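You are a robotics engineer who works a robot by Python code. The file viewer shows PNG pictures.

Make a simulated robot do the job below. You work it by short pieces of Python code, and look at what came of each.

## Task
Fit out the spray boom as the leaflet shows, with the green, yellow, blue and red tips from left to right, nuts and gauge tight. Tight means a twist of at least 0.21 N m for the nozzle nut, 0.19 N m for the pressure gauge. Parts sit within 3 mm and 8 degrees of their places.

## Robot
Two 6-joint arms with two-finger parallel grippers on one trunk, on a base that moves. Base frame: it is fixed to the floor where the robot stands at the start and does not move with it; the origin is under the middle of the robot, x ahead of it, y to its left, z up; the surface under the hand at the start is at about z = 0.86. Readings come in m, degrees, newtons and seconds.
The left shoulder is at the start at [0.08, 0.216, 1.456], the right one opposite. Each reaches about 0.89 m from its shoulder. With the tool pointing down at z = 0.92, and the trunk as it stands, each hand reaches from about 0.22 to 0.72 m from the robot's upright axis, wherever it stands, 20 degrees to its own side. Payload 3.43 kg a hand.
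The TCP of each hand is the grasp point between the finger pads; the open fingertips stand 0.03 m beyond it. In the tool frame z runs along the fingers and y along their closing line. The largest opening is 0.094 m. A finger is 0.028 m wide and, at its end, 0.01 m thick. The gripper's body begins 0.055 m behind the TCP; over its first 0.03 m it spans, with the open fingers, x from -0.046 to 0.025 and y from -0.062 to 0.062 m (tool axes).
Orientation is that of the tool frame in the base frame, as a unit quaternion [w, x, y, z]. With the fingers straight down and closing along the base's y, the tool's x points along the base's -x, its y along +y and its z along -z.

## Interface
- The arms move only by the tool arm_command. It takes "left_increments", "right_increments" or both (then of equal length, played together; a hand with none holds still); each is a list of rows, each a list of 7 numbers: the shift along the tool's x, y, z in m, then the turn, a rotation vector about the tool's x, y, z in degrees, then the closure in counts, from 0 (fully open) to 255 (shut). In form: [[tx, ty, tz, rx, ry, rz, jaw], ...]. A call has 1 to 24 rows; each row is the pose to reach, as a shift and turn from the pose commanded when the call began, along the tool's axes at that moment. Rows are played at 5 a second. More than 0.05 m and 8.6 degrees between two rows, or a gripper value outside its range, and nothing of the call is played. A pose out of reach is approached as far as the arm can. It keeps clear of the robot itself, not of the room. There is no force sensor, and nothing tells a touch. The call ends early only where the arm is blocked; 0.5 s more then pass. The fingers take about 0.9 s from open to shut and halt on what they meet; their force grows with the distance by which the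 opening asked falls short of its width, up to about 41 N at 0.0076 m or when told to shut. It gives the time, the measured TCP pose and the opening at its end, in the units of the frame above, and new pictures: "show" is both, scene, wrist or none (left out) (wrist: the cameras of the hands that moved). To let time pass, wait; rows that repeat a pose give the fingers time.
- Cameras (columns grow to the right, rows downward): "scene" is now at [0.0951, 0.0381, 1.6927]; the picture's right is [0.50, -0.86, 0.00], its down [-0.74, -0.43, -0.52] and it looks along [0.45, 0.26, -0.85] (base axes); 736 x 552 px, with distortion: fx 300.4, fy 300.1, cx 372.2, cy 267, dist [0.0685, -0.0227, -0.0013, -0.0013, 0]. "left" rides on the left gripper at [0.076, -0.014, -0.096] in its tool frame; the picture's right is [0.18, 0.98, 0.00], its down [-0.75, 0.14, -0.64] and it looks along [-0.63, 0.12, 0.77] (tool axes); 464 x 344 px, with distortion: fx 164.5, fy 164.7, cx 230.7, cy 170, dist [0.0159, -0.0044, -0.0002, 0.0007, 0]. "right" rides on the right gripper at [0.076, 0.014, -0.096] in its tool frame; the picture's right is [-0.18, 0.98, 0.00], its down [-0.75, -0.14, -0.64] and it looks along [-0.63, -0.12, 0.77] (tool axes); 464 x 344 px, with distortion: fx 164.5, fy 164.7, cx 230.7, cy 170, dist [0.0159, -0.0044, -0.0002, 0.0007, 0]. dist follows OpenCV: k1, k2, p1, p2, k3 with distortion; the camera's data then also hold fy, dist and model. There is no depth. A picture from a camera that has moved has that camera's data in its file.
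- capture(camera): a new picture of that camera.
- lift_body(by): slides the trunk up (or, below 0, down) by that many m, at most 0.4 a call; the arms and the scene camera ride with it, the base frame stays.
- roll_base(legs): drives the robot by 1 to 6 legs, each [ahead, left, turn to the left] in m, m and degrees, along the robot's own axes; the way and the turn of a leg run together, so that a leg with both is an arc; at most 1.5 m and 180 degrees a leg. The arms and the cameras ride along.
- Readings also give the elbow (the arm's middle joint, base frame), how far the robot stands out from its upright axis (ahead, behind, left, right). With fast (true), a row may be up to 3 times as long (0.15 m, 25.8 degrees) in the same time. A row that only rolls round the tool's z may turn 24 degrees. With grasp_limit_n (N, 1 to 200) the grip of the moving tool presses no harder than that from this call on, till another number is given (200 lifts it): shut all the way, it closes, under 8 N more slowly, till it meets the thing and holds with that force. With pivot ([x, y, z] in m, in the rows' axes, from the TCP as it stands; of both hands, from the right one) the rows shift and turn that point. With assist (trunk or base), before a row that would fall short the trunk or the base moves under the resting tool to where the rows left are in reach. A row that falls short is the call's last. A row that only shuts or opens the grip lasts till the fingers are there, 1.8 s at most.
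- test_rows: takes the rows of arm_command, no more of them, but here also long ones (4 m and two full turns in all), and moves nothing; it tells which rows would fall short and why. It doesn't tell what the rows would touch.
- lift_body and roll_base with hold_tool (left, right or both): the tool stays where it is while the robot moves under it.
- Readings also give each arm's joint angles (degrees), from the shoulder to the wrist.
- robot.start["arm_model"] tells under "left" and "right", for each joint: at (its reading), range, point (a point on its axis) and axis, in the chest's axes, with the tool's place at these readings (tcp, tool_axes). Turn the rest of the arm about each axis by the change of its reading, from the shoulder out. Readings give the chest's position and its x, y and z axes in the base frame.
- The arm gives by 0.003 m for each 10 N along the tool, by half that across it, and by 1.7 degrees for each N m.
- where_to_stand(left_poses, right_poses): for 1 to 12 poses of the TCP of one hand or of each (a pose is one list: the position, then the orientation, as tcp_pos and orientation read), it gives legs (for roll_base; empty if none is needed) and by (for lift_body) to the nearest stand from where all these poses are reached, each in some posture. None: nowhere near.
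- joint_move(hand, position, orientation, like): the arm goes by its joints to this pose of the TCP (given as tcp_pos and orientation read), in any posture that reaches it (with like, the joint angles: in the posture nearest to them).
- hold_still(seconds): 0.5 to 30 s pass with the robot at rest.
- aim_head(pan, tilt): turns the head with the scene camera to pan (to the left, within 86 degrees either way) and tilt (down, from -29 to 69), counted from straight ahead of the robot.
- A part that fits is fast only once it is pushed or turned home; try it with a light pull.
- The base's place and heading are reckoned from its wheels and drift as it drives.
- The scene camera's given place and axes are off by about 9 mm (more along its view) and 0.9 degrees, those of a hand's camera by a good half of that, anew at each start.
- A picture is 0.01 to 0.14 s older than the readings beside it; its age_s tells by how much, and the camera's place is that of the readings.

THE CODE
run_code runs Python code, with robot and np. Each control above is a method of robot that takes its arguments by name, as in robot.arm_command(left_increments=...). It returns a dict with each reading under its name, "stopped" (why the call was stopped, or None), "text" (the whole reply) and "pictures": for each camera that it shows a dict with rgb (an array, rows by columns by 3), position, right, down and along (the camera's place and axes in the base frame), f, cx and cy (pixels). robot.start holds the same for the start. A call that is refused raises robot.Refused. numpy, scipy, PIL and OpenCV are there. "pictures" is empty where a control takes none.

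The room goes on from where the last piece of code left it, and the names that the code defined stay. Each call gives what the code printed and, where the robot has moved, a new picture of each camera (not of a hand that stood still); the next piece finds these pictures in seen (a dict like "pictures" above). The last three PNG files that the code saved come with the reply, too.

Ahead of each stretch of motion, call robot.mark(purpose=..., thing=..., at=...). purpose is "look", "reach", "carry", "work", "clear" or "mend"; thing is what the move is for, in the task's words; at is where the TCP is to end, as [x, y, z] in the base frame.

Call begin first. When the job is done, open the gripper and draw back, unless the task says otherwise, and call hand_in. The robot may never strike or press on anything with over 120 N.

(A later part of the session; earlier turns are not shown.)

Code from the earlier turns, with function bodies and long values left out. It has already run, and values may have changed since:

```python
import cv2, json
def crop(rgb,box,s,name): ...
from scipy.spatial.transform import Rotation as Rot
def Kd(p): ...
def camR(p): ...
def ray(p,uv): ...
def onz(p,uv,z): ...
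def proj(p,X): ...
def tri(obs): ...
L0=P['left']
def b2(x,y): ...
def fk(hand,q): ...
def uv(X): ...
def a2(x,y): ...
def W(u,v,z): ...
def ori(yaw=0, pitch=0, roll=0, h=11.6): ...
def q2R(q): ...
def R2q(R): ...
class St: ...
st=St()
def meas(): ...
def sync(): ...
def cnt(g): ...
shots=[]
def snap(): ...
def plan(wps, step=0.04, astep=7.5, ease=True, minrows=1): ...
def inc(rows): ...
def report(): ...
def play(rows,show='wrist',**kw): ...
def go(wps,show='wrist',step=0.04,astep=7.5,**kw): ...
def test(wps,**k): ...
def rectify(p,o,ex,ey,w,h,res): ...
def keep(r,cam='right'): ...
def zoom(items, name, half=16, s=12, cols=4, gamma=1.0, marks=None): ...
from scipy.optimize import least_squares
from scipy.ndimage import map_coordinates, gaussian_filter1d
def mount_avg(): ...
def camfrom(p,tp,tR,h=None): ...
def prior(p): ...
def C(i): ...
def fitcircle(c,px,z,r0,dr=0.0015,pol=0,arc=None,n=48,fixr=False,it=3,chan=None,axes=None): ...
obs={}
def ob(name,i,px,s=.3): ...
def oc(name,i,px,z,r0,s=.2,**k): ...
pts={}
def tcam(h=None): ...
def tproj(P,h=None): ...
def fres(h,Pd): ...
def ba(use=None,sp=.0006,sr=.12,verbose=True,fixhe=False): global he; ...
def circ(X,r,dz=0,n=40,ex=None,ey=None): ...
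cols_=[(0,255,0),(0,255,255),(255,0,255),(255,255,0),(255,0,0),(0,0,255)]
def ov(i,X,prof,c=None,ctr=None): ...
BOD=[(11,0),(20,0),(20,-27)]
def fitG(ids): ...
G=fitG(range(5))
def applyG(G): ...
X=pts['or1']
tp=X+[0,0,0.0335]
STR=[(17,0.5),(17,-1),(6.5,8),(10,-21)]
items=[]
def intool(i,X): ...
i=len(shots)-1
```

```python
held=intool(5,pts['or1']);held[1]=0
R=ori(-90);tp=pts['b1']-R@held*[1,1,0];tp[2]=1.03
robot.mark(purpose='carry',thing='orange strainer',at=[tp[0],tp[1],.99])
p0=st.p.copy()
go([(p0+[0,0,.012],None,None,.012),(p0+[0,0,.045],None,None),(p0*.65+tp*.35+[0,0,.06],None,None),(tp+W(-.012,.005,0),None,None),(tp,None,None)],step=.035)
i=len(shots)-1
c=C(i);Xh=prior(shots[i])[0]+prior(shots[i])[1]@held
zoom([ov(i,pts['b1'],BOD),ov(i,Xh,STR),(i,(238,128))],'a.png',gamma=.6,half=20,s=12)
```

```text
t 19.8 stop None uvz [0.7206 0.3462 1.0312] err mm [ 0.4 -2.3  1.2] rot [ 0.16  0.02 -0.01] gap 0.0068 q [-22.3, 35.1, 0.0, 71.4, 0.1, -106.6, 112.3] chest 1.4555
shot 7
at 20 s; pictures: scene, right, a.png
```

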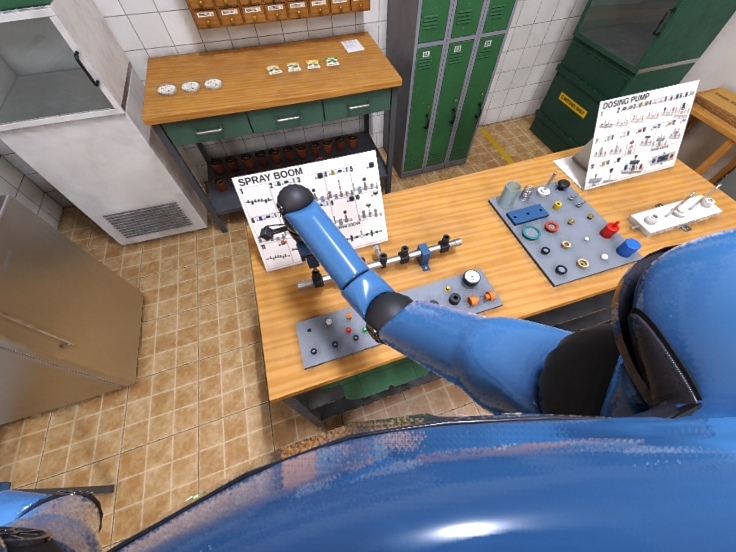

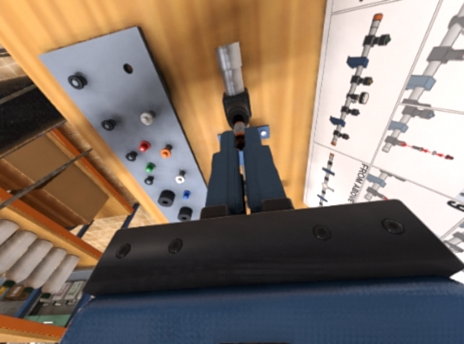

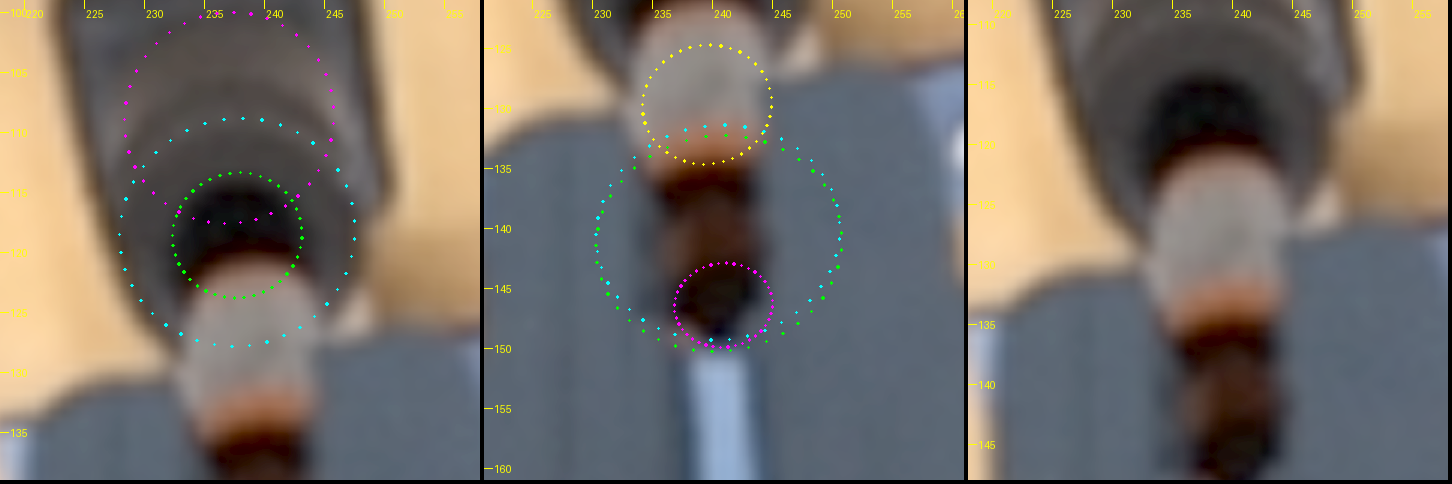

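```python
def gmask(gap):
    m=np.zeros((344,464),np.uint8);c=tcam()
    for s in (-1,1):
        for (t,z0,z1) in [(.011,.031,-.055),(.021,.002,-.055)]:
            P_=[[x,s*(gap/2+y),z] for x in(-.015,.015) for y in (0,t) for z in (z0,z1)]
            cv2.fillConvexPoly(m,cv2.convexHull(np.round(proj(c,P_)).astype(np.int32)),1)
    cv2.fillPoly(m,[np.array([(60,343),(80,290),(112,227),(400,195),(464,255),(464,343)])],1)
    return m
cat={}
for n in ('b1','b2','b3','g'): cat[n]=dict(r0=.0056,pol=1,s=.25)
for n in ('or1','or2'): cat[n]=dict(r0=.0085,chan=(1,0,-1),pol=-1,s=.35,arc=[(35,325)])
for n in ('wh1','wh2'): cat[n]=dict(r0=.0085,pol=-1,s=.35,arc=[(35,325)])
for n in ('s1','s2','s3','s4'): cat[n]=dict(r0=.0034,pol=-1,s=.35,dr=.0013)
def auto(i,names=None,maxd=.33):
    c=C(i);m=cv2.dilate(gmask(shots[i]['gap']),np.ones((3,3),np.uint8))
    for n in (names or list(cat)):
        if n not in pts or n not in cat: continue
        k=dict(cat[n]);X=pts[n];d=X-c['position']
        if d@c['along']<.05 or np.linalg.norm(d)>maxd or -d[2]/np.linalg.norm(d)<.5: continue
        q=np.round(proj(c,circ(X,k['r0']+.001))).astype(int)
        if q.min()<1 or q[:,0].max()>462 or q[:,1].max()>342 or m[q[:,1],q[:,0]].any(): continue
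        s=k.pop('s');f=fitcircle(c,X,X[2],**k)
        ok=f['res']<.4 and abs(f['r']/k['r0']-1)<.17
        items.append((i,f['px'],[(f['E'],(0,255,0) if ok else (255,0,0)),(f['px'],(255,0,0))]))
        print(n,i,np.round(f['px']-proj(c,X)[0],2),'d',round(f['r']*2000,2),'res',round(f['res'],2),'' if ok else 'REJ')
        if ok: ob(n,i,f['px'],s)
del cat['or1']
for n,px in [('s2',(172,55)),('s3',(120,69)),('s4',(71,81))]: pts[n]=onz(C(3),px,pts['s1'][2])
items=[];auto(3,['s2','s3','s4']);auto(7)
oc('b1',7,proj(C(7),pts['b1'])[0],pts['b1'][2],.0056,pol=1,arc=[(80,280)],s=.3,fixr=True)
zoom(items,'a.png',cols=5,s=9,gamma=.7)
zoom([(7,(41,56)),(7,(138,27)),(7,(128,69)),(7,(148,170)),(7,(145,146)),(7,(187,194)),(7,(263,134)),(7,(362,98)),(7,(312,143)),(7,(229,50))],'b.png',cols=5,s=9,gamma=.7)
```

```text
s2 3 [-0.92 -0.16] d 6.58 res 0.12 
s3 3 [-1.65 -0.2 ] d 6.47 res 0.1 
s4 3 [-0.87  0.13] d 6.8 res 0.08 
b1 7 [ 0.44 -0.71] d 8.86 res 0.23 REJ
or2 7 [-0.51  0.33] d 16.1 res 0.15 
wh1 7 [0.79 0.84] d 16.64 res 0.24 
wh2 7 [-0.55  1.12] d 16.72 res 0.2 
s1 7 [0.79 1.61] d 6.56 res 0.07 
s2 7 [0.51 1.91] d 5.59 res 0.06 REJ
b1 7 [237.81 119.32] d 11.2 res 0.09 [0.7202 0.3485 0.9559]
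at 20 s; pictures: a.png, b.png
```

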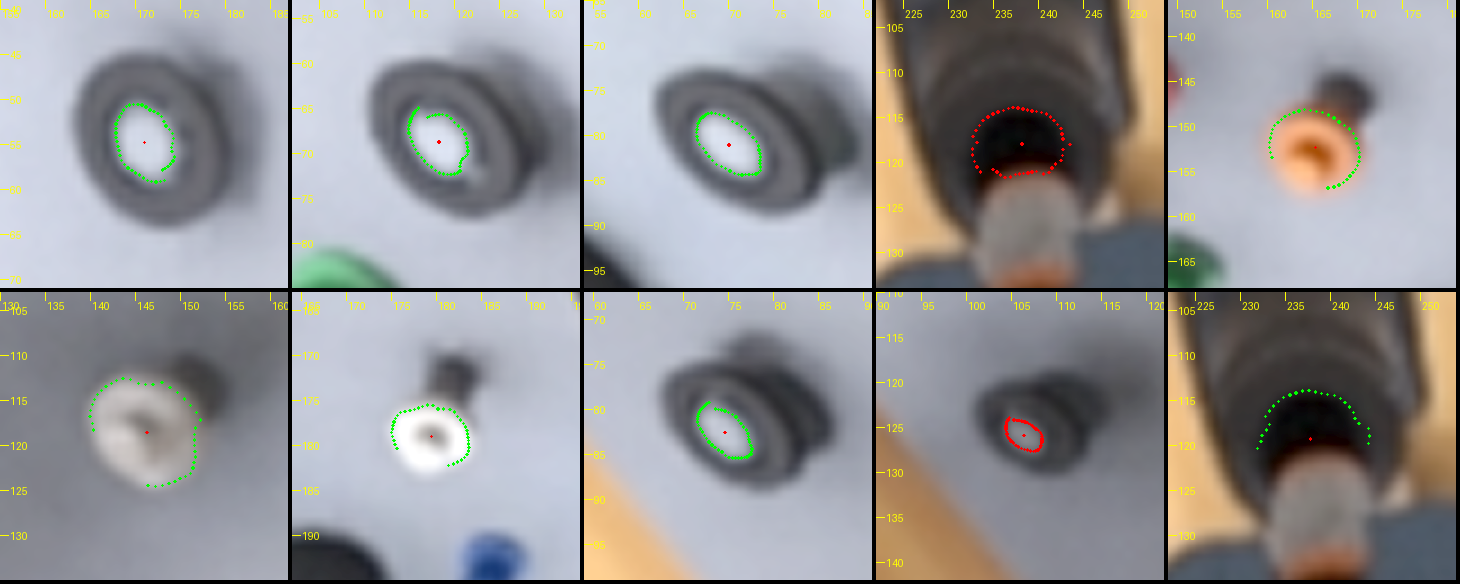

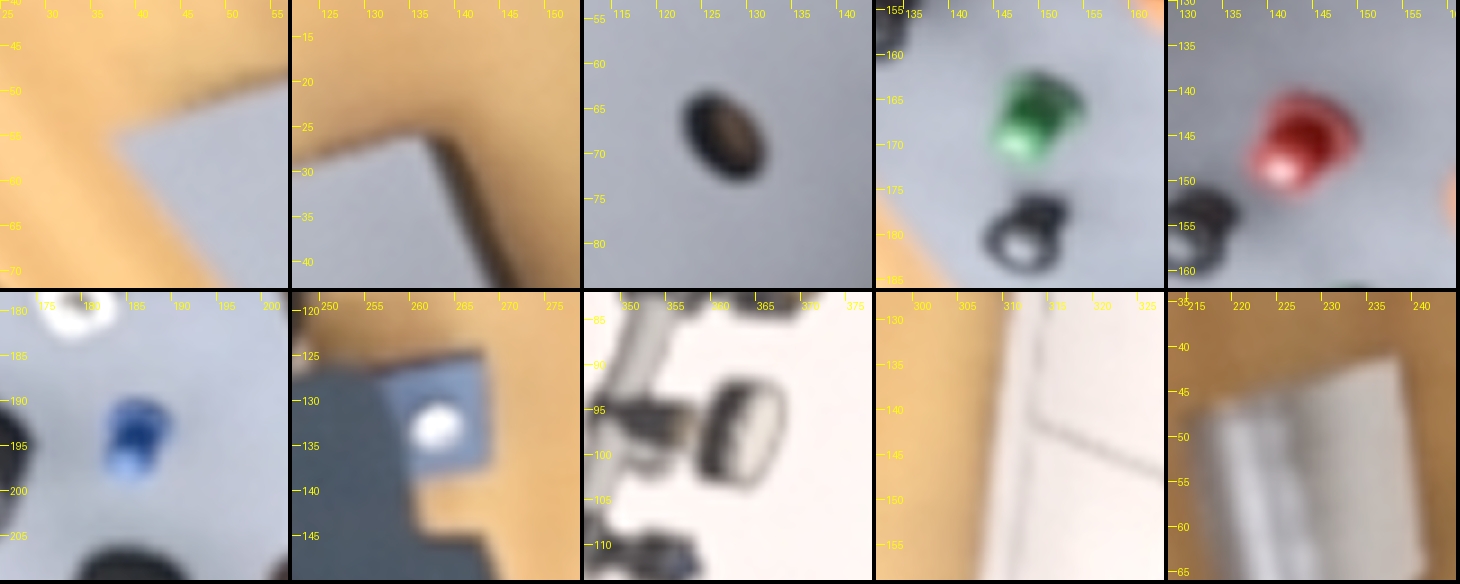

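```python
ob('mFL',4,(145.2,108.6),.4);ob('mBL',4,(273.0,80),.4);ob('mFL',7,(37.4,55.2),.4);ob('mBL',7,(135.2,25.9),.4)
ob('s2',7,proj(C(7),pts['s2'])[0]+[.51,1.91],.35)
ob('blue',7,(185.2,197.6),.4);ob('green',7,(147.4,170.3),.4);ob('red',7,(141.3,149.3),.4);ob('green',3,(102.0,92.6),.4)
ba(verbose=7)
c=C(7);tp7,tR7=shots[7]['ba']
f=fitcircle(c,(127.5,68.2),pts['mBL'][2],.0055,pol=1);print('mat hole',uv(f['X']),f['r'])
# lower end of the held strainer
c0=dict(tcam());c0['rgb']=shots[7]['rgb']
print('b1 in tool',intool(7,pts['b1'])*1e3)
E=[]
for L in (.056,.059,.0625):
    E.append((c0,(238,124),[(proj(c0,circ([held[0],0,L],.005)),(0,255,0)),(proj(c0,circ([held[0],0,.034],.0085)),(0,255,255))]))
zoom(E+[(3,(145,95))],'a.png',gamma=.45)
print(shots[7]['rgb'][112:128,238])
```

```text
cost 36.2 dof 62 he mm [-5.54 -9.08  7.76] [0.48 0.46 0.66] deg [ 0.06  0.03 -0.07] [0.16 0.15 0.13] F [0.0134 0.0008 0.0299]
shot 7 [0.02 0.44 0.01] [ 0.06 -0.04 -0.05] vs cmd [ 0.9 -1.6  0.9] b1(-0.2,0.1) wh1(-0.2,0.1) or2(0.2,0.3) s1(0.0,-0.3) blue(0.3,0.2) wh2(0.1,-0.2) s2(-0.0,-0.2) mFL(-0.0,0.0) mBL(0.1,-0.2) green(0.0,0.1)
b1 [0.72   0.3491 0.9559] [0.47 0.38 0.82]
wh1 [0.589  0.3465 0.8907] [0.44 0.55 0.99]
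or2 [0.5902 0.2863 0.8897] [0.57 0.77 1.18]
s1 [0.5196 0.405  0.8841] [0.53 0.52 1.08]
blue [0.5802 0.1685 0.8864] [0.75 1.41 1.53]
wh2 [0.5911 0.2265 0.8903] [0.67 1.1  1.47]
s2 [0.521  0.3452 0.8848] [0.57 0.65 1.28]
mFL [0.4857 0.439  0.8705] [1.19 0.7  1.79]
mBL [0.6207 0.4419 0.8718] [0.5  0.46 1.3 ]
green [0.5398 0.255  0.888 ] [0.68 1.04 1.43]
mat hole [0.5883 0.4063 0.8718] 0.005505913828509443
b1 in tool [ 1.9907 -0.9485 75.0349]
[[ 29  26  25]
 [ 27  25  24]
 [ 16  14  13]
 [  4   3   2]
 [  3   2   2]
 [  3   4   4]
 [  1   1   1]
 [  4   0   0]
 [ 15   2   0]
 [ 52  28  19]
 [ 94  65  52]
 [109  85  74]
 [109  95  87]
 [103  95  89]
 [101  96  91]
 [ 99  94  89]]
at 20 s; pictures: a.png
```

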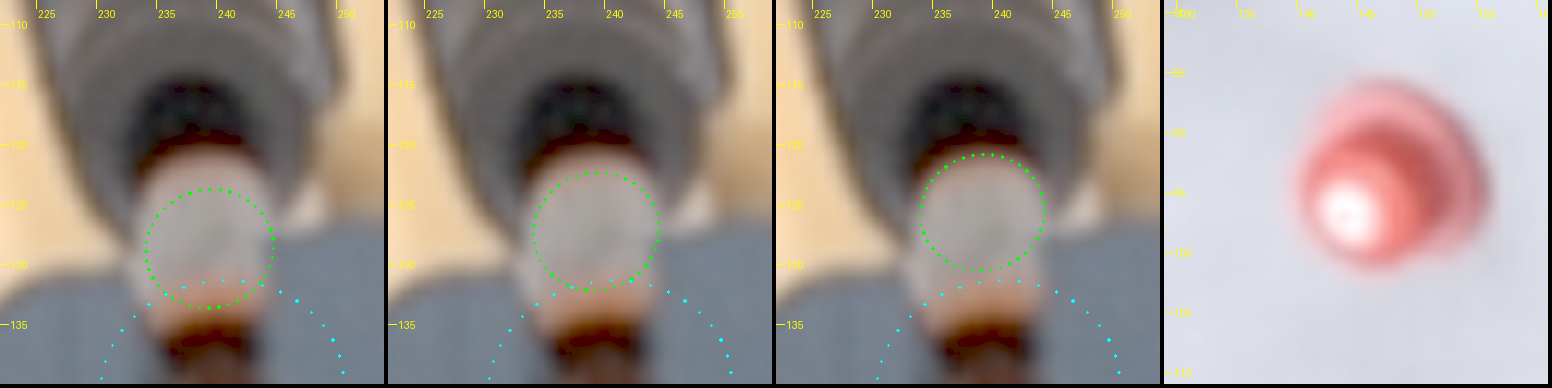

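```python
def rel(d,jaw=None,step=.01): return (st.p+st.R@np.array(d)*1e-3,None,jaw,step)
go([rel([1.3,-.4,9.0],step=.005)])
i=len(shots)-1
items=[];auto(i,['or2','wh1','wh2','s1','s2'])
print('b1 in tool',intool(i,pts['b1'])*1e3)
BOD=[(11.5,0),(21,0)]
zoom([ov(i,pts['b1'],BOD),(i,(238,124))],'a.png',gamma=.5,half=20,s=16)
```

```text
t 20.4 stop None uvz [0.7202 0.3489 1.0208] err mm [ 0.4 -0.8 -0.2] rot [ 0.16  0.02 -0.01] gap 0.0068 q [-22.6, 34.9, 0.0, 70.0, 0.0, -105.0, 112.5] chest 1.4555
shot 8
or2 8 [-0.24  0.17] d 16.19 res 0.18 
wh1 8 [-0.02  0.76] d 17.09 res 0.11 
wh2 8 [-0.3   0.68] d 16.64 res 0.18 
s1 8 [0.   1.16] d 6.59 res 0.09 
s2 8 [-0.21  0.76] d 5.55 res 0.07 REJ
b1 in tool [ 0.5808  0.0262 65.4482]
at 20 s; pictures: scene, right, a.png
```

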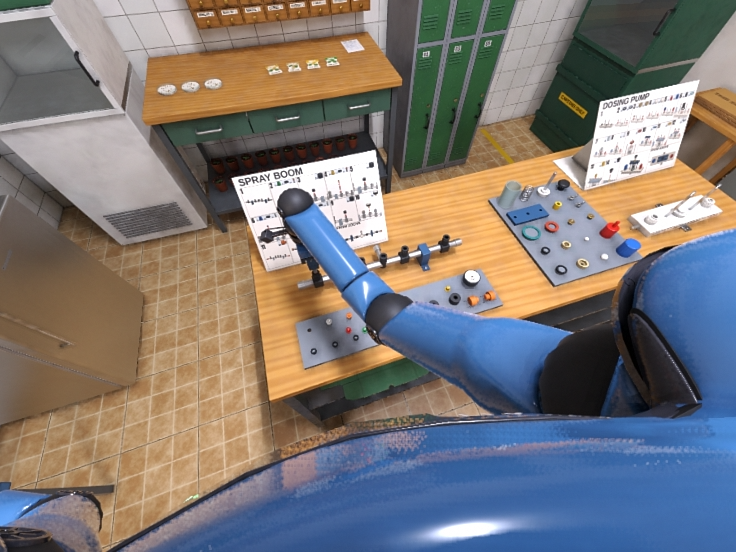

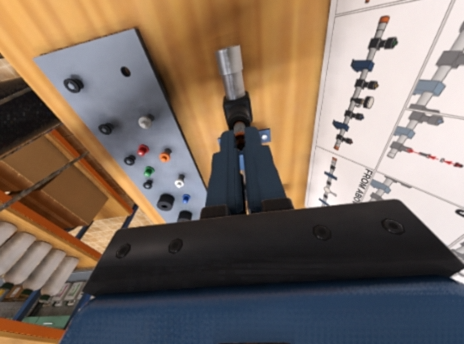

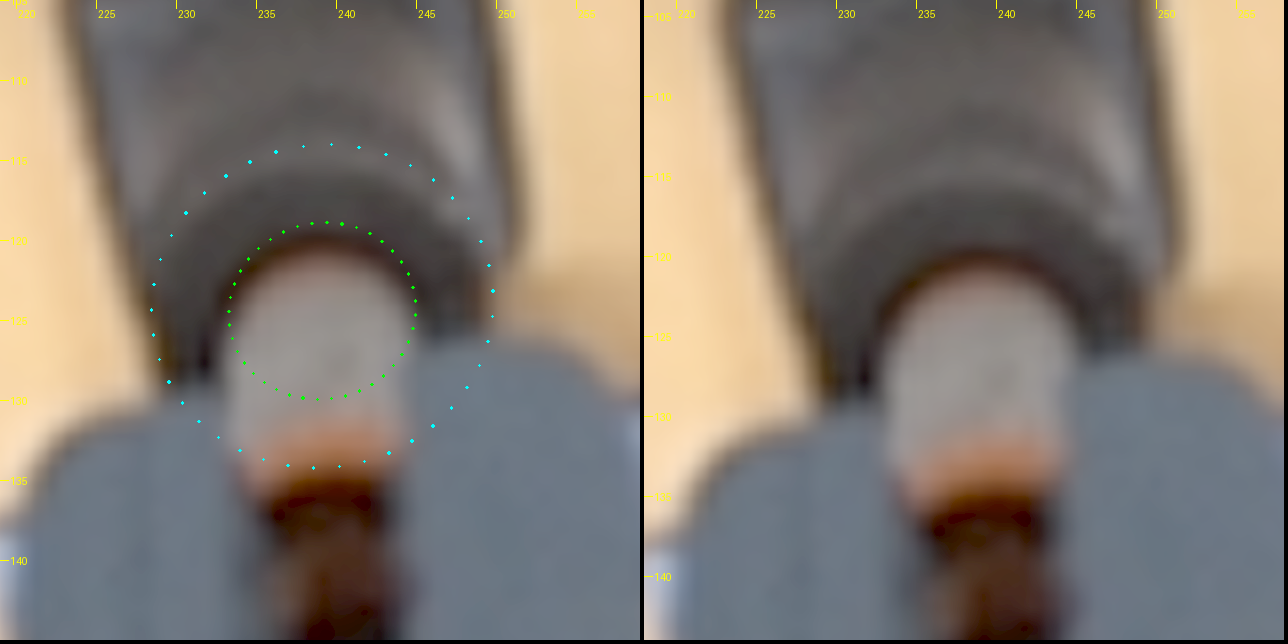

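```python
def refine(i,sp=.0006,sr=.12):
    pr=prior(shots[i]);O=[(pts[n],*obs[n][i]) for n in obs if i in obs[n] and n in pts]
    def f(x):
        c=camfrom(shots[i],pr[0]+x[:3]*1e-3,Rot.from_rotvec(x[3:]*1e-3).as_matrix()@pr[1])
        e=[(proj(c,X)[0]-px)/s for X,px,s in O]
        return np.r_[np.ravel(e),x[:3]*1e-3/sp,x[3:]*1e-3/np.radians(sr)]
    s=least_squares(f,np.zeros(6),loss='soft_l1',f_scale=2,diff_step=None);x=s.x
    shots[i]['ba']=(pr[0]+x[:3]*1e-3,Rot.from_rotvec(x[3:]*1e-3).as_matrix()@pr[1])
    print('refined',i,len(O),np.round(uv(x[:3]),2),np.round(np.degrees(x[3:]*1e-3),2),'vs cmd',np.round(uv(shots[i]['ba'][0]-shots[i]['cp'])*1e3,2),'cost',round(2*s.cost,1))
# follow textured patches from one picture to a near one (same hand attitude)
def track(i0,i1,names,half=7):
    g0,g1=[cv2.cvtColor(shots[i]['rgb'],cv2.COLOR_RGB2GRAY).astype(np.float32) for i in (i0,i1)]
    for n in names:
        X=pts[n];a=np.arange(-half,half+1)*.0011;xs,ys=np.meshgrid(a,a);Q=(X+np.stack([xs,ys,0*xs],-1)).reshape(-1,3)
        m0=proj(C(i0),Q);m0+=obs[n][i0][0]-proj(C(i0),X)[0] if i0 in obs.get(n,{}) else 0;m1=proj(C(i1),Q)
        t=map_coordinates(g0,[m0[:,1],m0[:,0]],order=3,mode='nearest');t=(t-t.mean())/t.std()
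        def f(d):
            v=map_coordinates(g1,[m1[:,1]+d[1],m1[:,0]+d[0]],order=3,mode='nearest');return (v-v.mean())/v.std()-t
        s=least_squares(f,[0.01,0.01],diff_step=None,x_scale=1,jac=lambda d:np.stack([(f(d+e)-f(d-e))/.2 for e in np.eye(2)*.1],1))
        print(n,np.round(s.x,2),round(np.std(s.fun),2))
        if np.std(s.fun)<.4: ob(n,i1,proj(C(i1),X)[0]+s.x,.25)
pts['sc1b']=onz(C(7),(263,133),.865);ob('sc1b',7,(263,133))
pts['mh1']=f['X'];ob('mh1',7,f['px'])
pts['endtop']=onz(C(7),(238.3,41),.916);ob('endtop',7,(238.3,41))
track(7,8,['mFL','mBL','mh1','sc1b','endtop','s1','wh1','or2'])
refine(8);print('b1 in tool',intool(8,pts['b1'])*1e3)
zoom([ov(8,pts['b1'],BOD)],'a.png',gamma=.5,half=20,s=16)
```

```text
mFL [0.08 0.72] 0.3
mBL [-0.33  1.28] 0.14
mh1 [-0.06  1.01] 0.06
sc1b [-0.61  0.27] 0.09
endtop [-0.8   1.15] 0.11
s1 [0.08 1.36] 0.14
wh1 [-0.34  0.64] 0.46
or2 [-0.32  0.18] 0.18
refined 8 9 [0.65 0.66 0.25] [ 0.05 -0.06 -0.04] vs cmd [ 1.01 -0.66  0.55] cost 11.5
b1 in tool [-0.1266 -0.704  65.6995]
at 20 s; pictures: a.png
```

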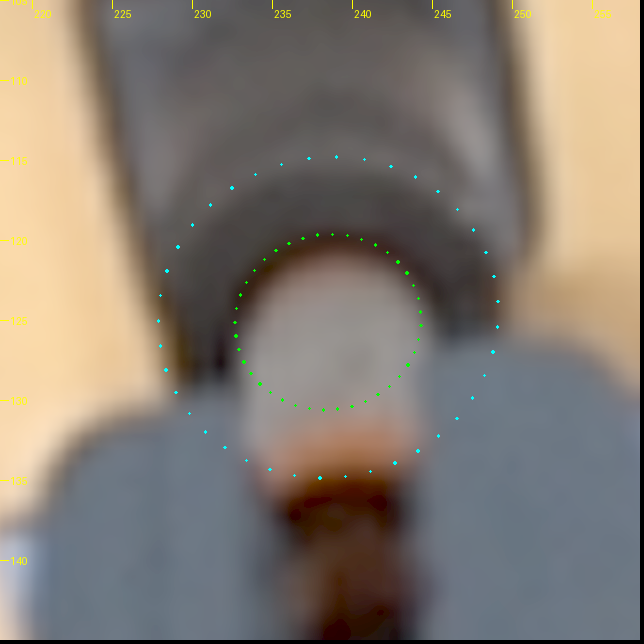

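```python
go([rel([-.5,-.3,1.0]),rel([-.5,-.3,8.5],step=.004)])
i=len(shots)-1
print('b1 in tool',intool(i,pts['b1'])*1e3)
zoom([(8,(238,130)),(i,(238,130))],'a.png',gamma=.5,half=20,s=16)
```

```text
t 21.3 stop None uvz [0.7192 0.3477 1.0126] err mm [-0.3 -1.6  0.1] rot [ 0.07  0.09 -0.01] gap 0.0068 q [-22.5, 34.5, 0.0, 69.3, 0.1, -103.7, 112.4] chest 1.4555
shot 9
b1 in tool [ 0.728   0.8256 56.9886]
at 21 s; pictures: scene, right, a.png
```

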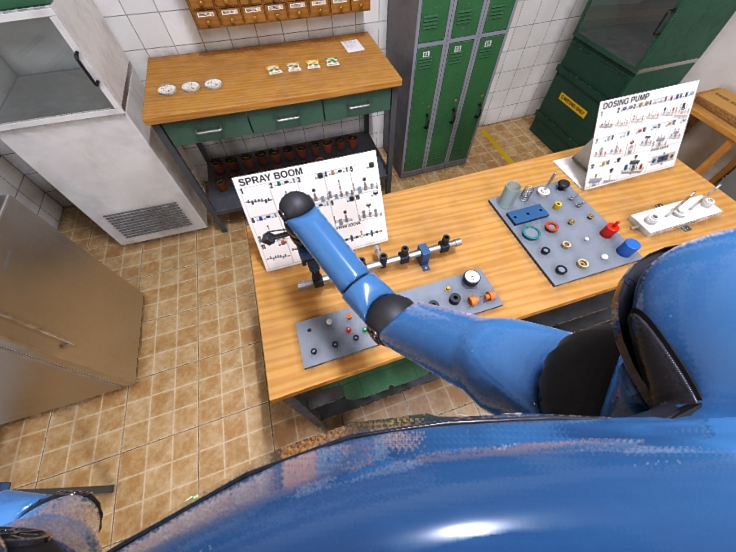

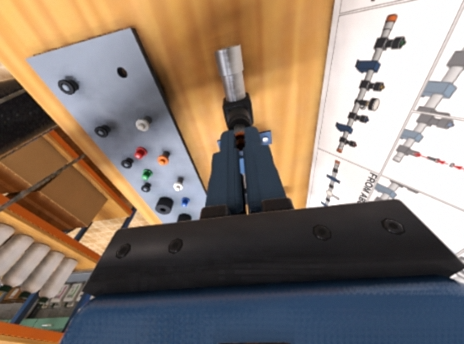

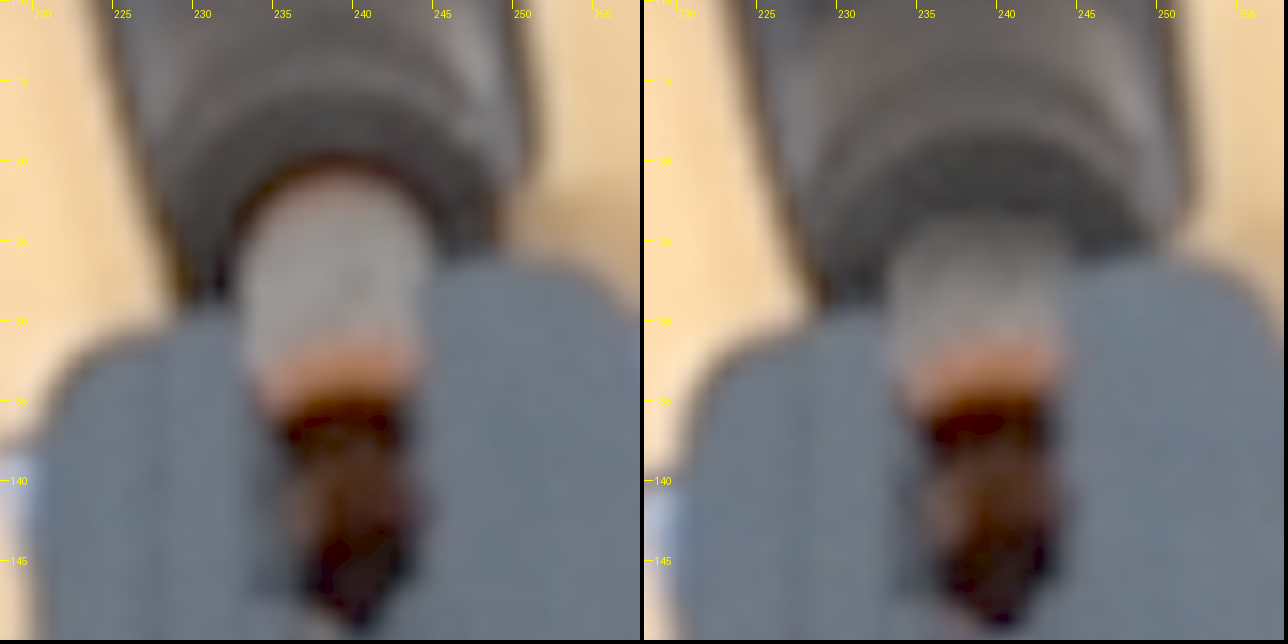

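```python
go([rel([0,0,20],step=.007),rel([0,0,23.3])])
robot.mark(purpose='clear',thing='orange strainer',at=(st.p+[0,0,.035]).tolist())
go([(None,None,cnt(.026))],show=None)
go([rel([0,0,-35],step=.018)])
i=len(shots)-1
zoom([(i-1,(238,135)),ov(i,pts['b1'],[(21,0),(17,2),(7.5,10)]),(i,(238,125))],'a.png',gamma=.6,half=20,s=12)
```

```text
t 22.4 stop None uvz [0.7192 0.3489 0.9939] err mm [-0.3 -0.4  4.7] rot [-0.16 -0.02 -0.01] gap 0.0068 q [-22.5, 34.3, 0.0, 66.0, 0.0, -100.1, 112.4] chest 1.4569
shot 10
t 23.4 stop None uvz [0.7197 0.3478 0.9908] err mm [ 0.2 -1.5  1.6] rot [ 0.    0.   -0.01] gap 0.0258 q [-22.5, 34.0, 0.0, 66.0, 0.0, -99.9, 112.5] chest 1.4565
t 24.3 stop None uvz [0.7196 0.3481 1.0249] err mm [ 0.1 -1.1  0.7] rot [-0.18  0.14 -0.01] gap 0.0258 q [-22.5, 34.7, 0.0, 71.1, 0.0, -105.6, 112.4] chest 1.4565
shot 11
at 24 s; pictures: scene, right, a.png
```

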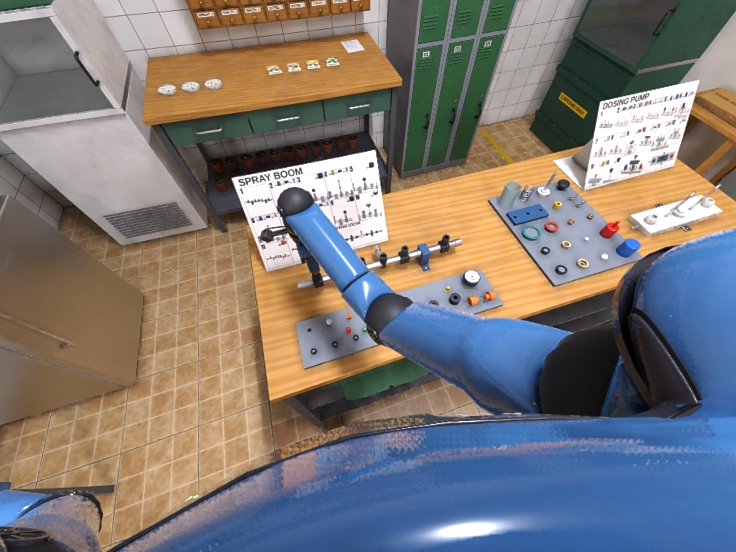

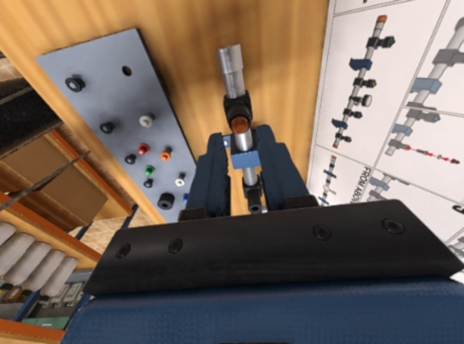

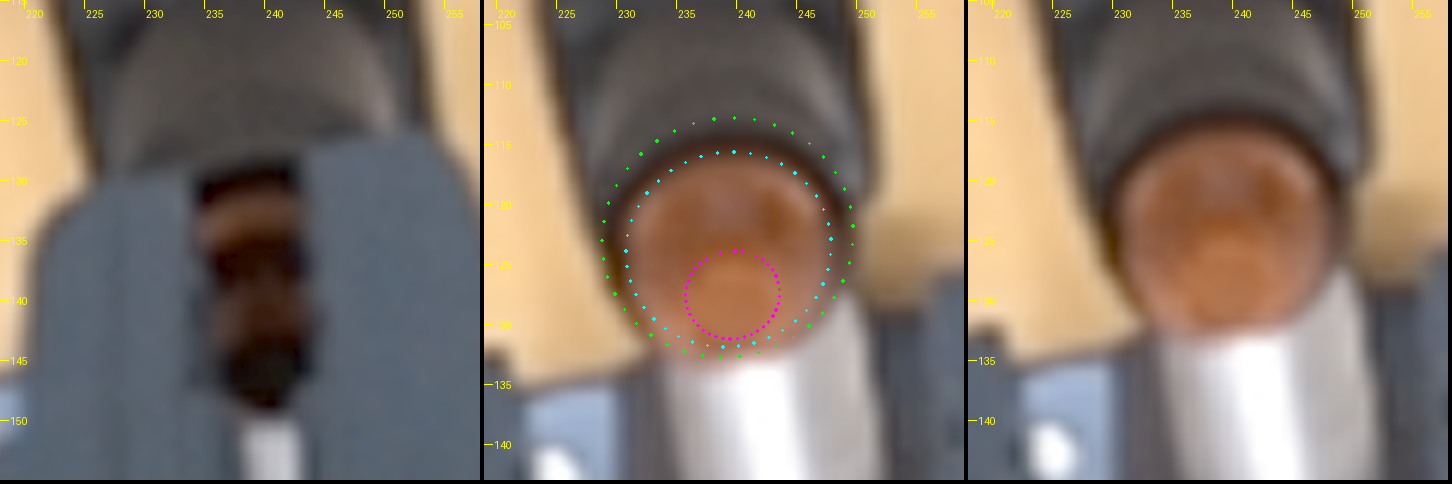

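```python
T0=['mFL','mBL','mh1','sc1b','endtop','s1','or2']
for i in (9,10,11):
    track(7,i,T0);refine(i);print('b1 in tool',intool(i,pts['b1'])*1e3,uv(shots[i]['ba'][0]))
items=[]
f=fitcircle(C(11),pts['b1']+[0,0,.0015],0,.0085,chan=(1,0,-1),pol=-1);print(uv(f['X']),f['r'],f['res'])
auto(11,['b2'])
B=[(20,0),(17,0),(17,3)]
zoom([ov(9,pts['b1'],[(20,0),(11.5,0)]),ov(10,pts['b1'],B),ov(11,pts['b1'],B),ov(7,pts['b1'],[(20,0),(11.5,0)])],'a.png',gamma=.5,half=16,s=12)
for i in (9,10,11): print(i,shots[i]['rgb'][110:140,239].astype(int)[:,0],shots[i]['rgb'][110:140,239].astype(int)[:,2],sep='\n')
```

```text
mFL [-0.11 -0.08] 0.3
mBL [-0.66  0.99] 0.13
mh1 [-0.42  0.59] 0.08
sc1b [-1.01  0.38] 0.14
endtop [-1.38  0.78] 0.11
s1 [-0.32  0.9 ] 0.13
or2 [-0.69 -0.03] 0.14
refined 9 7 [1.24 0.31 0.46] [0.06 0.   0.03] vs cmd [ 0.94 -0.68  0.8 ] cost 15.2
b1 in tool [ 0.3523 -0.4236 57.4506] [0.7205 0.3486 1.0133]
mFL [1.99 0.14] 0.33
mBL [1.02 0.99] 0.19
mh1 [0.82 0.63] 0.08
sc1b [ 1.6  -0.91] 0.81
endtop [0.5 0.5] 0.11
s1 [0.78 1.04] 0.15
or2 [0.22 0.31] 0.29
refined 10 6 [-0.19  0.27  0.02] [ 0.15  0.11 -0.03] vs cmd [ 0.95 -0.52  4.9 ] cost 16.4
b1 in tool [ 0.2363 -0.4851 38.242 ] [0.7205 0.3487 0.9941]
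mFL [0.3  0.41] 0.28
mBL [-0.52  0.16] 0.11
mh1 [-0.22  0.22] 0.07
sc1b [-0.85  0.56] 1.09
endtop [-0.5 -0.1] 0.11
s1 [-0.31  0.54] 0.15
or2 [-0.17 -0.27] 0.18
refined 11 6 [ 0.41 -0.11  0.16] [-0.01  0.01 -0.12] vs cmd [ 0.44 -0.73  1.09] cost 6.5
b1 in tool [ 0.3334 -0.1281 69.4401] [0.72   0.3485 1.0253]
[0.7201 0.3478 0.9574] 0.009032918301993821 0.21586833457114452
9
[ 37  39  39  37  34  34  38  38  31  20  18  18  16  19  28  36  46  55  67  76  85  98 115 111  81  40  16  12  15  23]
[33 34 34 33 29 29 33 33 27 16 16 16 15 17 25 31 41 49 59 67 68 61 52 35 16  0  0  0  1  5]
10
[28 28 32 27 26 27 28 29 31 32 34 35 32 32 32 31 31 34 22  9  7 23 45 47 35 17 13 12 14 21]
[29 29 32 26 24 25 25 25 26 27 28 29 26 27 27 27 26 30 19  5  0  5 16 13  5  0  0  0  0  4]
11
[ 39  40  41  34  24  27  53  88  98 101  99  94  93  96 107 127 142 138 140 140 140 136 122 152 190 215 207 198 191 183]
[ 31  33  34  28  16   8  14  29  30  36  38  33  25  17  14  24  34  30  33  34  37  39  43 100 167 212 213 205 196 187]
at 24 s; pictures: a.png
```

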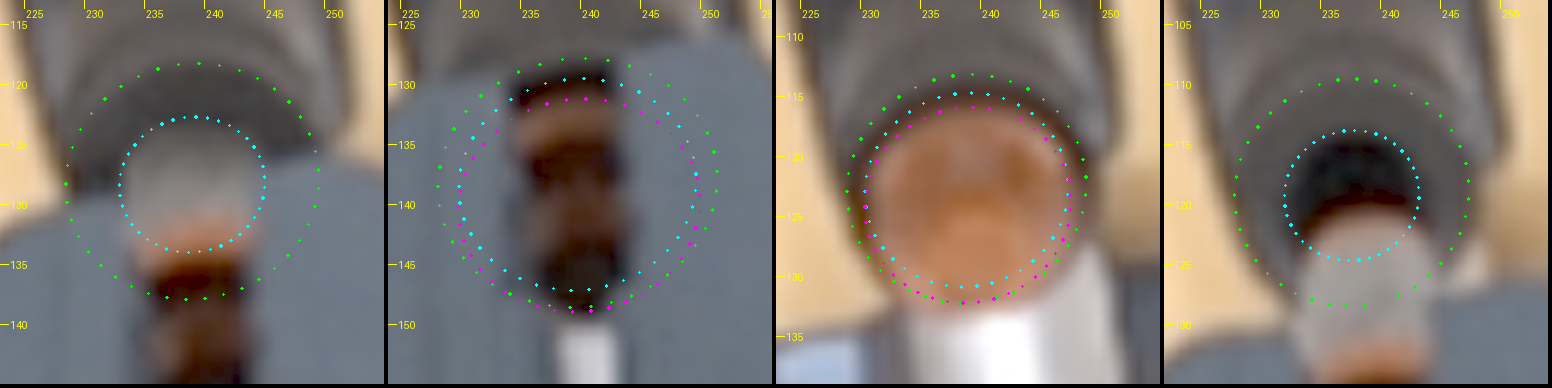

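```python
def pred(tp,R,X): return proj(camfrom(shots[0],tp,R),X)
for w in [(0.582,0.414,0.962),(0.575,0.42,0.95),(0.57,0.42,0.945),(0.58,0.43,0.95),(0.585,0.42,0.955)]:
    print(w,pred(W(*w),ori(-90),[pts['b1']+[0,0,.012],pts['b1'],pts['s1']]).round(0).tolist())
robot.mark(purpose='reach',thing='seal',at=(pts['s1']+[0,0,.028]).tolist())
go([(W(.66,.378,1.02),None,None),(W(.60,.41,.975),None,None),(W(.578,.414,.953),None,None)],step=.035)
i=len(shots)-1
B=[(20,0),(17,0),(17,3),(7.5,11)]
zoom([ov(i,pts['b1'],B),(i,proj(C(i),pts['b1'])[0]),(4,(414,198))],'a.png',gamma=.6,half=24,s=10)
```

```text
(0.582, 0.414, 0.962) [[427.0, 209.0], [414.0, 198.0], [185.0, 137.0]]
(0.575, 0.42, 0.95) [[447.0, 226.0], [433.0, 213.0], [191.0, 146.0]]
(0.57, 0.42, 0.945) [[462.0, 232.0], [446.0, 218.0], [195.0, 148.0]]
(0.58, 0.43, 0.95) [[432.0, 234.0], [419.0, 220.0], [190.0, 155.0]]
(0.585, 0.42, 0.955) [[426.0, 222.0], [413.0, 209.0], [183.0, 145.0]]
t 26.0 stop None uvz [0.578  0.4115 0.9536] err mm [ 0.  -2.5  0.6] rot [ 0.    0.   -0.01] gap 0.0258 q [-36.8, 17.2, 0.0, 86.2, -0.1, -103.2, 126.7] chest 1.4565
shot 12
at 26 s; pictures: scene, right, a.png
```

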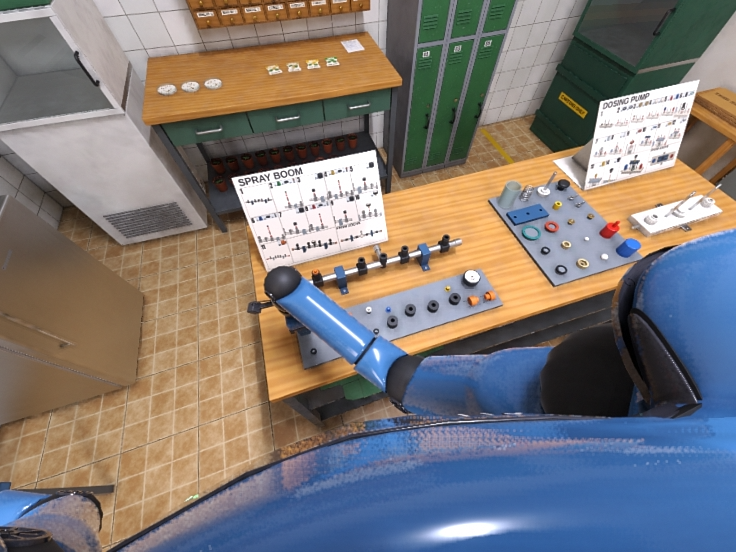

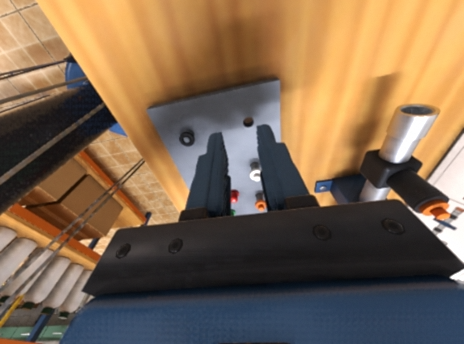

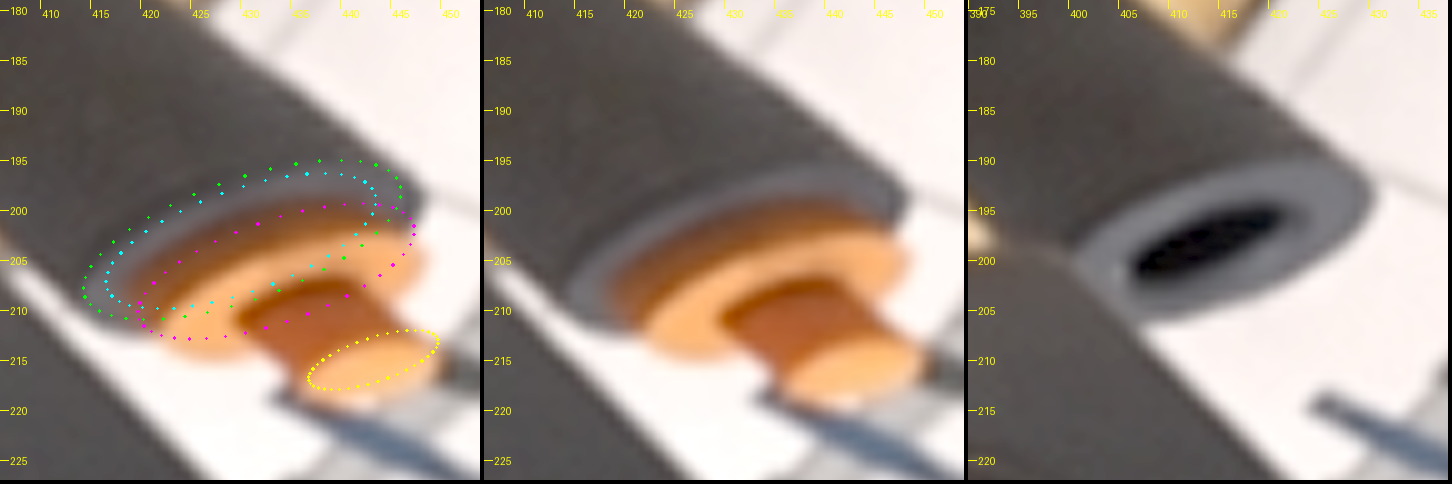

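```python
items=[]
track(4,12,['mFL','mBL','sc1','s1']);ob('mh1',12,fitcircle(C(12),pts['mh1'],0,.0055,pol=1)['px'])
f=fitcircle(C(12),pts['b1'],0,.0103,pol=0,arc=[(70,290)],chan=(0,0,1),dr=.001);print('rim',uv(f['X']),f['r'])
f4=fitcircle(C(4),pts['b1'],0,.0103,pol=-1,arc=[(110,250)],chan=(1,1,1),dr=.002,fixr=True);print('rim4',uv(f4['X']),f4['r'])
f12=fitcircle(C(12),pts['b1'],0,.0103,pol=-1,arc=[(110,250)],chan=(0,0,1),dr=.002,fixr=True);print('rim12',uv(f12['X']),f12['r'])
items+=[(4,f4['px'],[(f4['E'],(0,255,0))]),(12,f12['px']+[3,5],[(f12['E'],(0,255,0))])]
refine(12)
oc('n1top',12,(443.0,215.7),.9675,.004,dr=.0012,chan=(0,1,0),pol=-1,arc=[(100,260)],fixr=True)
oc('n1top',11,(239.5,128),.9675,.004,dr=.0012,chan=(1,0,-1),pol=-1,arc=[(60,300)],fixr=True)
oc('f1top',12,(435.5,208.4),.9607,.0085,dr=.0015,chan=(1,1,0),pol=-1,arc=[(110,250)],fixr=True)
c=C(12)
for dz in (3,4,5): items.append(ov(12,pts['b1'],[(20.6,0),(17,dz-3),(17,dz),(8,dz+7)],ctr=(434,208)))
zoom(items,'a.png',gamma=.6,half=20,s=9.5.__int__())
for n in ('n1top','f1top'):
    o,v=ray(c,obs[n][12][0]);t=((pts['b1']-o)[:2]@v[:2])/(v[:2]@v[:2]);print(n,uv(o+t*v-pts['b1'])*1e3)
o,v=ray(c,f12['px']);t=((pts['b1']-o)[:2]@v[:2])/(v[:2]@v[:2]);print('rim',uv(o+t*v-pts['b1'])*1e3)
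o,v=ray(C(4),f4['px']);t=((pts['b1']-o)[:2]@v[:2])/(v[:2]@v[:2]);print('rim4',uv(o+t*v-pts['b1'])*1e3)
```

```text
mFL [-0.74  0.95] 0.14
mBL [-0.51  0.62] 0.2
sc1 [-0.3   0.43] 0.37
s1 [-0.47  0.55] 0.19
rim [0.7215 0.3473 0.9559] 0.01106171085464222
rim4 [0.7205 0.3492 0.9559] 0.0103
rim12 [0.7209 0.3477 0.9559] 0.0103
refined 12 5 [ 0.59  0.26 -0.44] [ 0.03 -0.05 -0.04] vs cmd [ 0.35 -1.63  0.34] cost 9.0
n1top 12 [442.82 215.99] d 8.0 res 0.17 [0.7192 0.3497 0.9675]
n1top 11 [240.1  127.79] d 8.0 res 0.26 [0.7208 0.3494 0.9675]
f1top 12 [435.25 209.26] d 17.0 res 0.14 [0.7205 0.3485 0.9607]
n1top [-0.1147 -0.1168 11.2327]
f1top [-0.065  -0.0663  5.1416]
rim [0.0779 0.0796 0.4875]
rim4 [0.2857 0.2775 0.1156]
at 26 s; pictures: a.png
```

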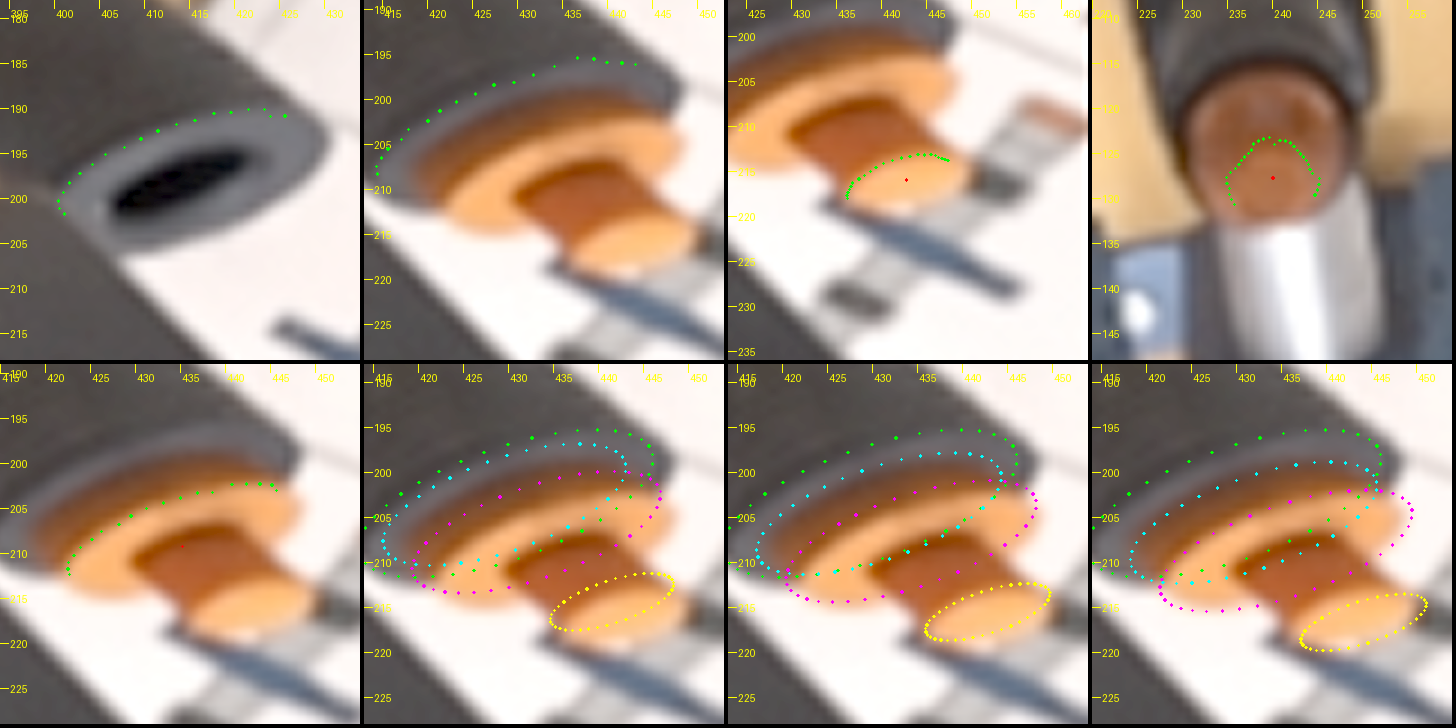

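```python
del obs['n1top'],obs['f1top']
SE=[(6.7,0),(17,-1),(17,-4),(11,-13.5)]
zoom([ov(3,pts['s1'],SE),ov(3,pts['s2'],SE),ov(3,pts['s4'],SE),ov(5,pts['s1'],SE),ov(7,pts['s1'],SE),ov(10,pts['s1'],SE),ov(12,pts['s1'],SE),(10,proj(C(10),pts['s1'])[0]),(3,proj(C(3),pts['s3'])[0]),(3,proj(C(3),pts['s4'])[0]),(L0,(66,181)),(10,proj(C(10),pts['s2'])[0])],'a.png',gamma=.55)
```

```text
at 26 s; pictures: a.png
```

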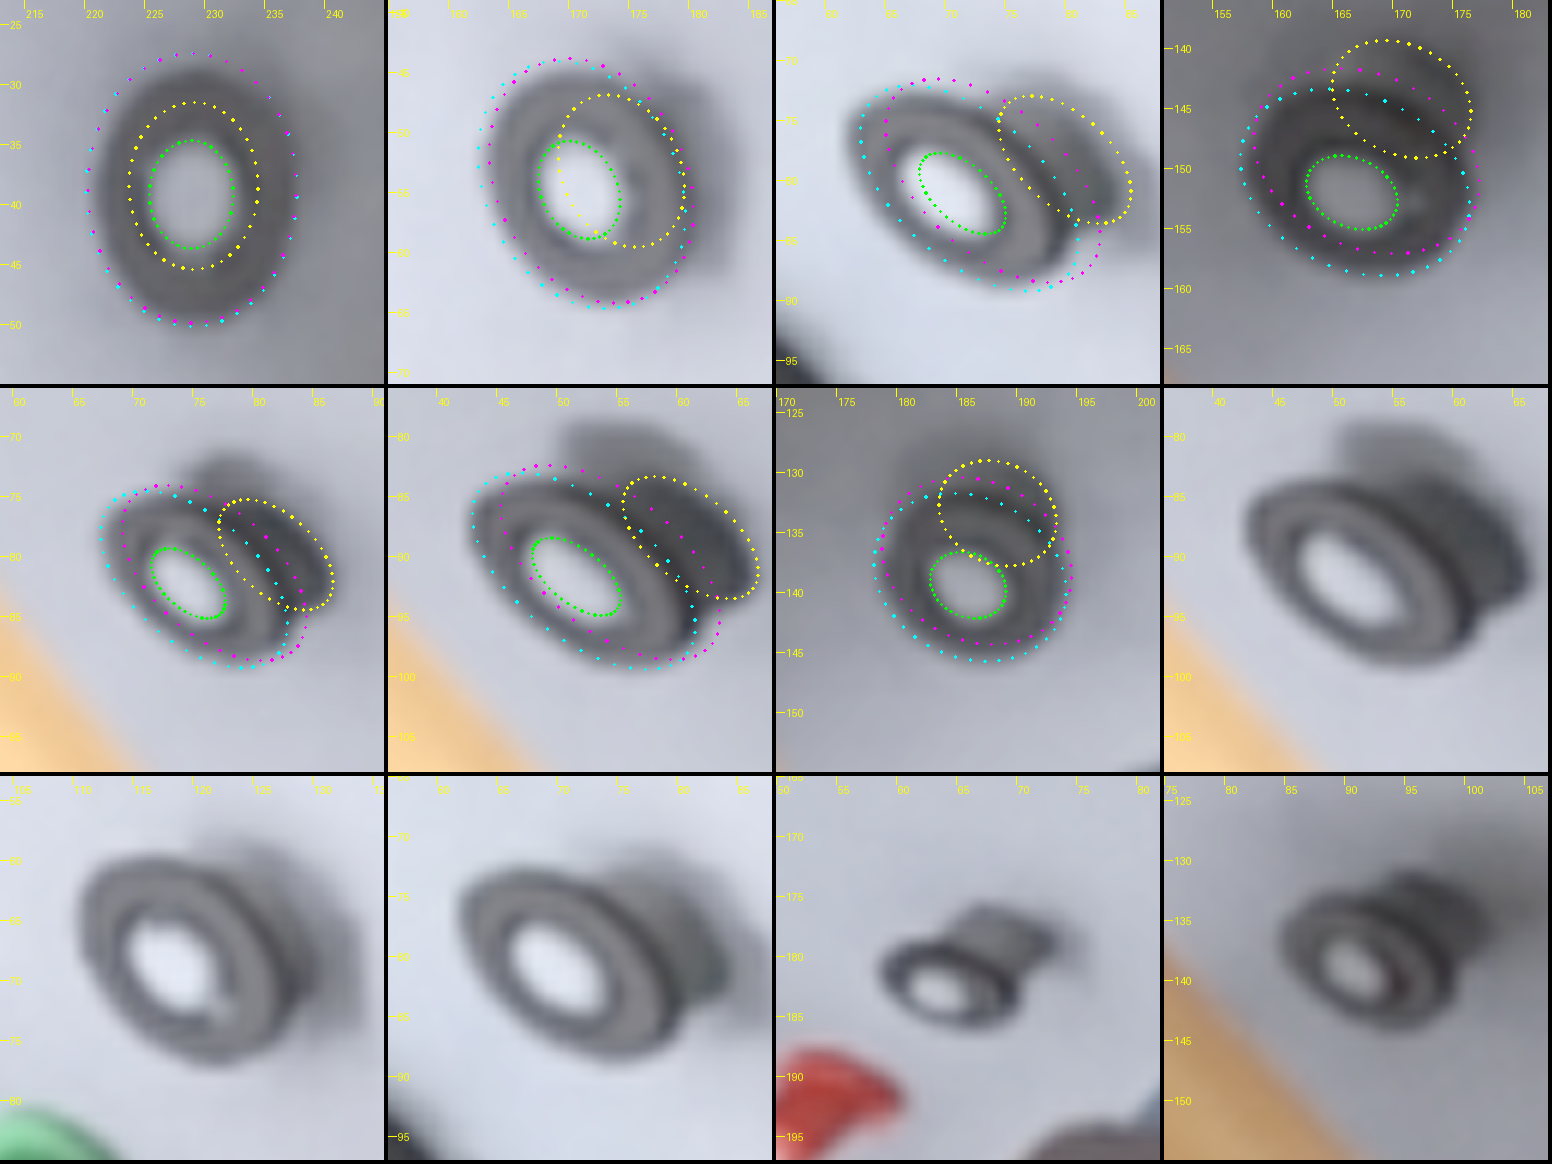

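```python
X=pts['s1'];tp=np.array([X[0],X[1],0.9097])+W(-.0003,.0006,0)
go([(tp+[0,0,.022],None,None,.025),(tp+[0,0,.006],None,None,.016),(tp,None,None)])
i=len(shots)-1
items=[];oc('s1',i,pts['s1'],0,.0034,pol=-1,dr=.0013,s=.25);track(5,i,['mFL','mBL']);refine(i)
print(intool(i,pts['s1'])*1e3)
f=fitcircle(C(i),pts['s1']-[0,0,.0013],0,.008,pol=1,arc=[(-110,110)]);print(intool(i,f['X'])*1e3,f['r'],f['res'])
zoom(items+[(i,f['px'],[(f['E'],(0,255,0))])],'a.png',gamma=.5,half=20)
```

```text
t 27.3 stop None uvz [0.5197 0.4048 0.91  ] err mm [ 0.4 -0.8  0.3] rot [ 0.    0.   -0.01] gap 0.0258 q [-40.8, 8.5, 0.0, 90.3, -0.1, -98.7, 130.7] chest 1.4565
shot 13
s1 13 [241.21 146.38] d 7.39 res 0.07 [0.5199 0.404  0.8841]
mFL [-3.1  -1.95] 0.5
mBL [-0.57  1.9 ] 0.72
refined 13 1 [-0.25  0.65 -0.37] [0.01 0.01 0.  ] vs cmd [ 0.16 -0.34  1.04] cost 1.9
[-0.2684  0.0988 26.6474]
[-0.857   0.1815 27.9475] 0.00819614605998729 0.0642738450181736
at 27 s; pictures: scene, right, a.png
```

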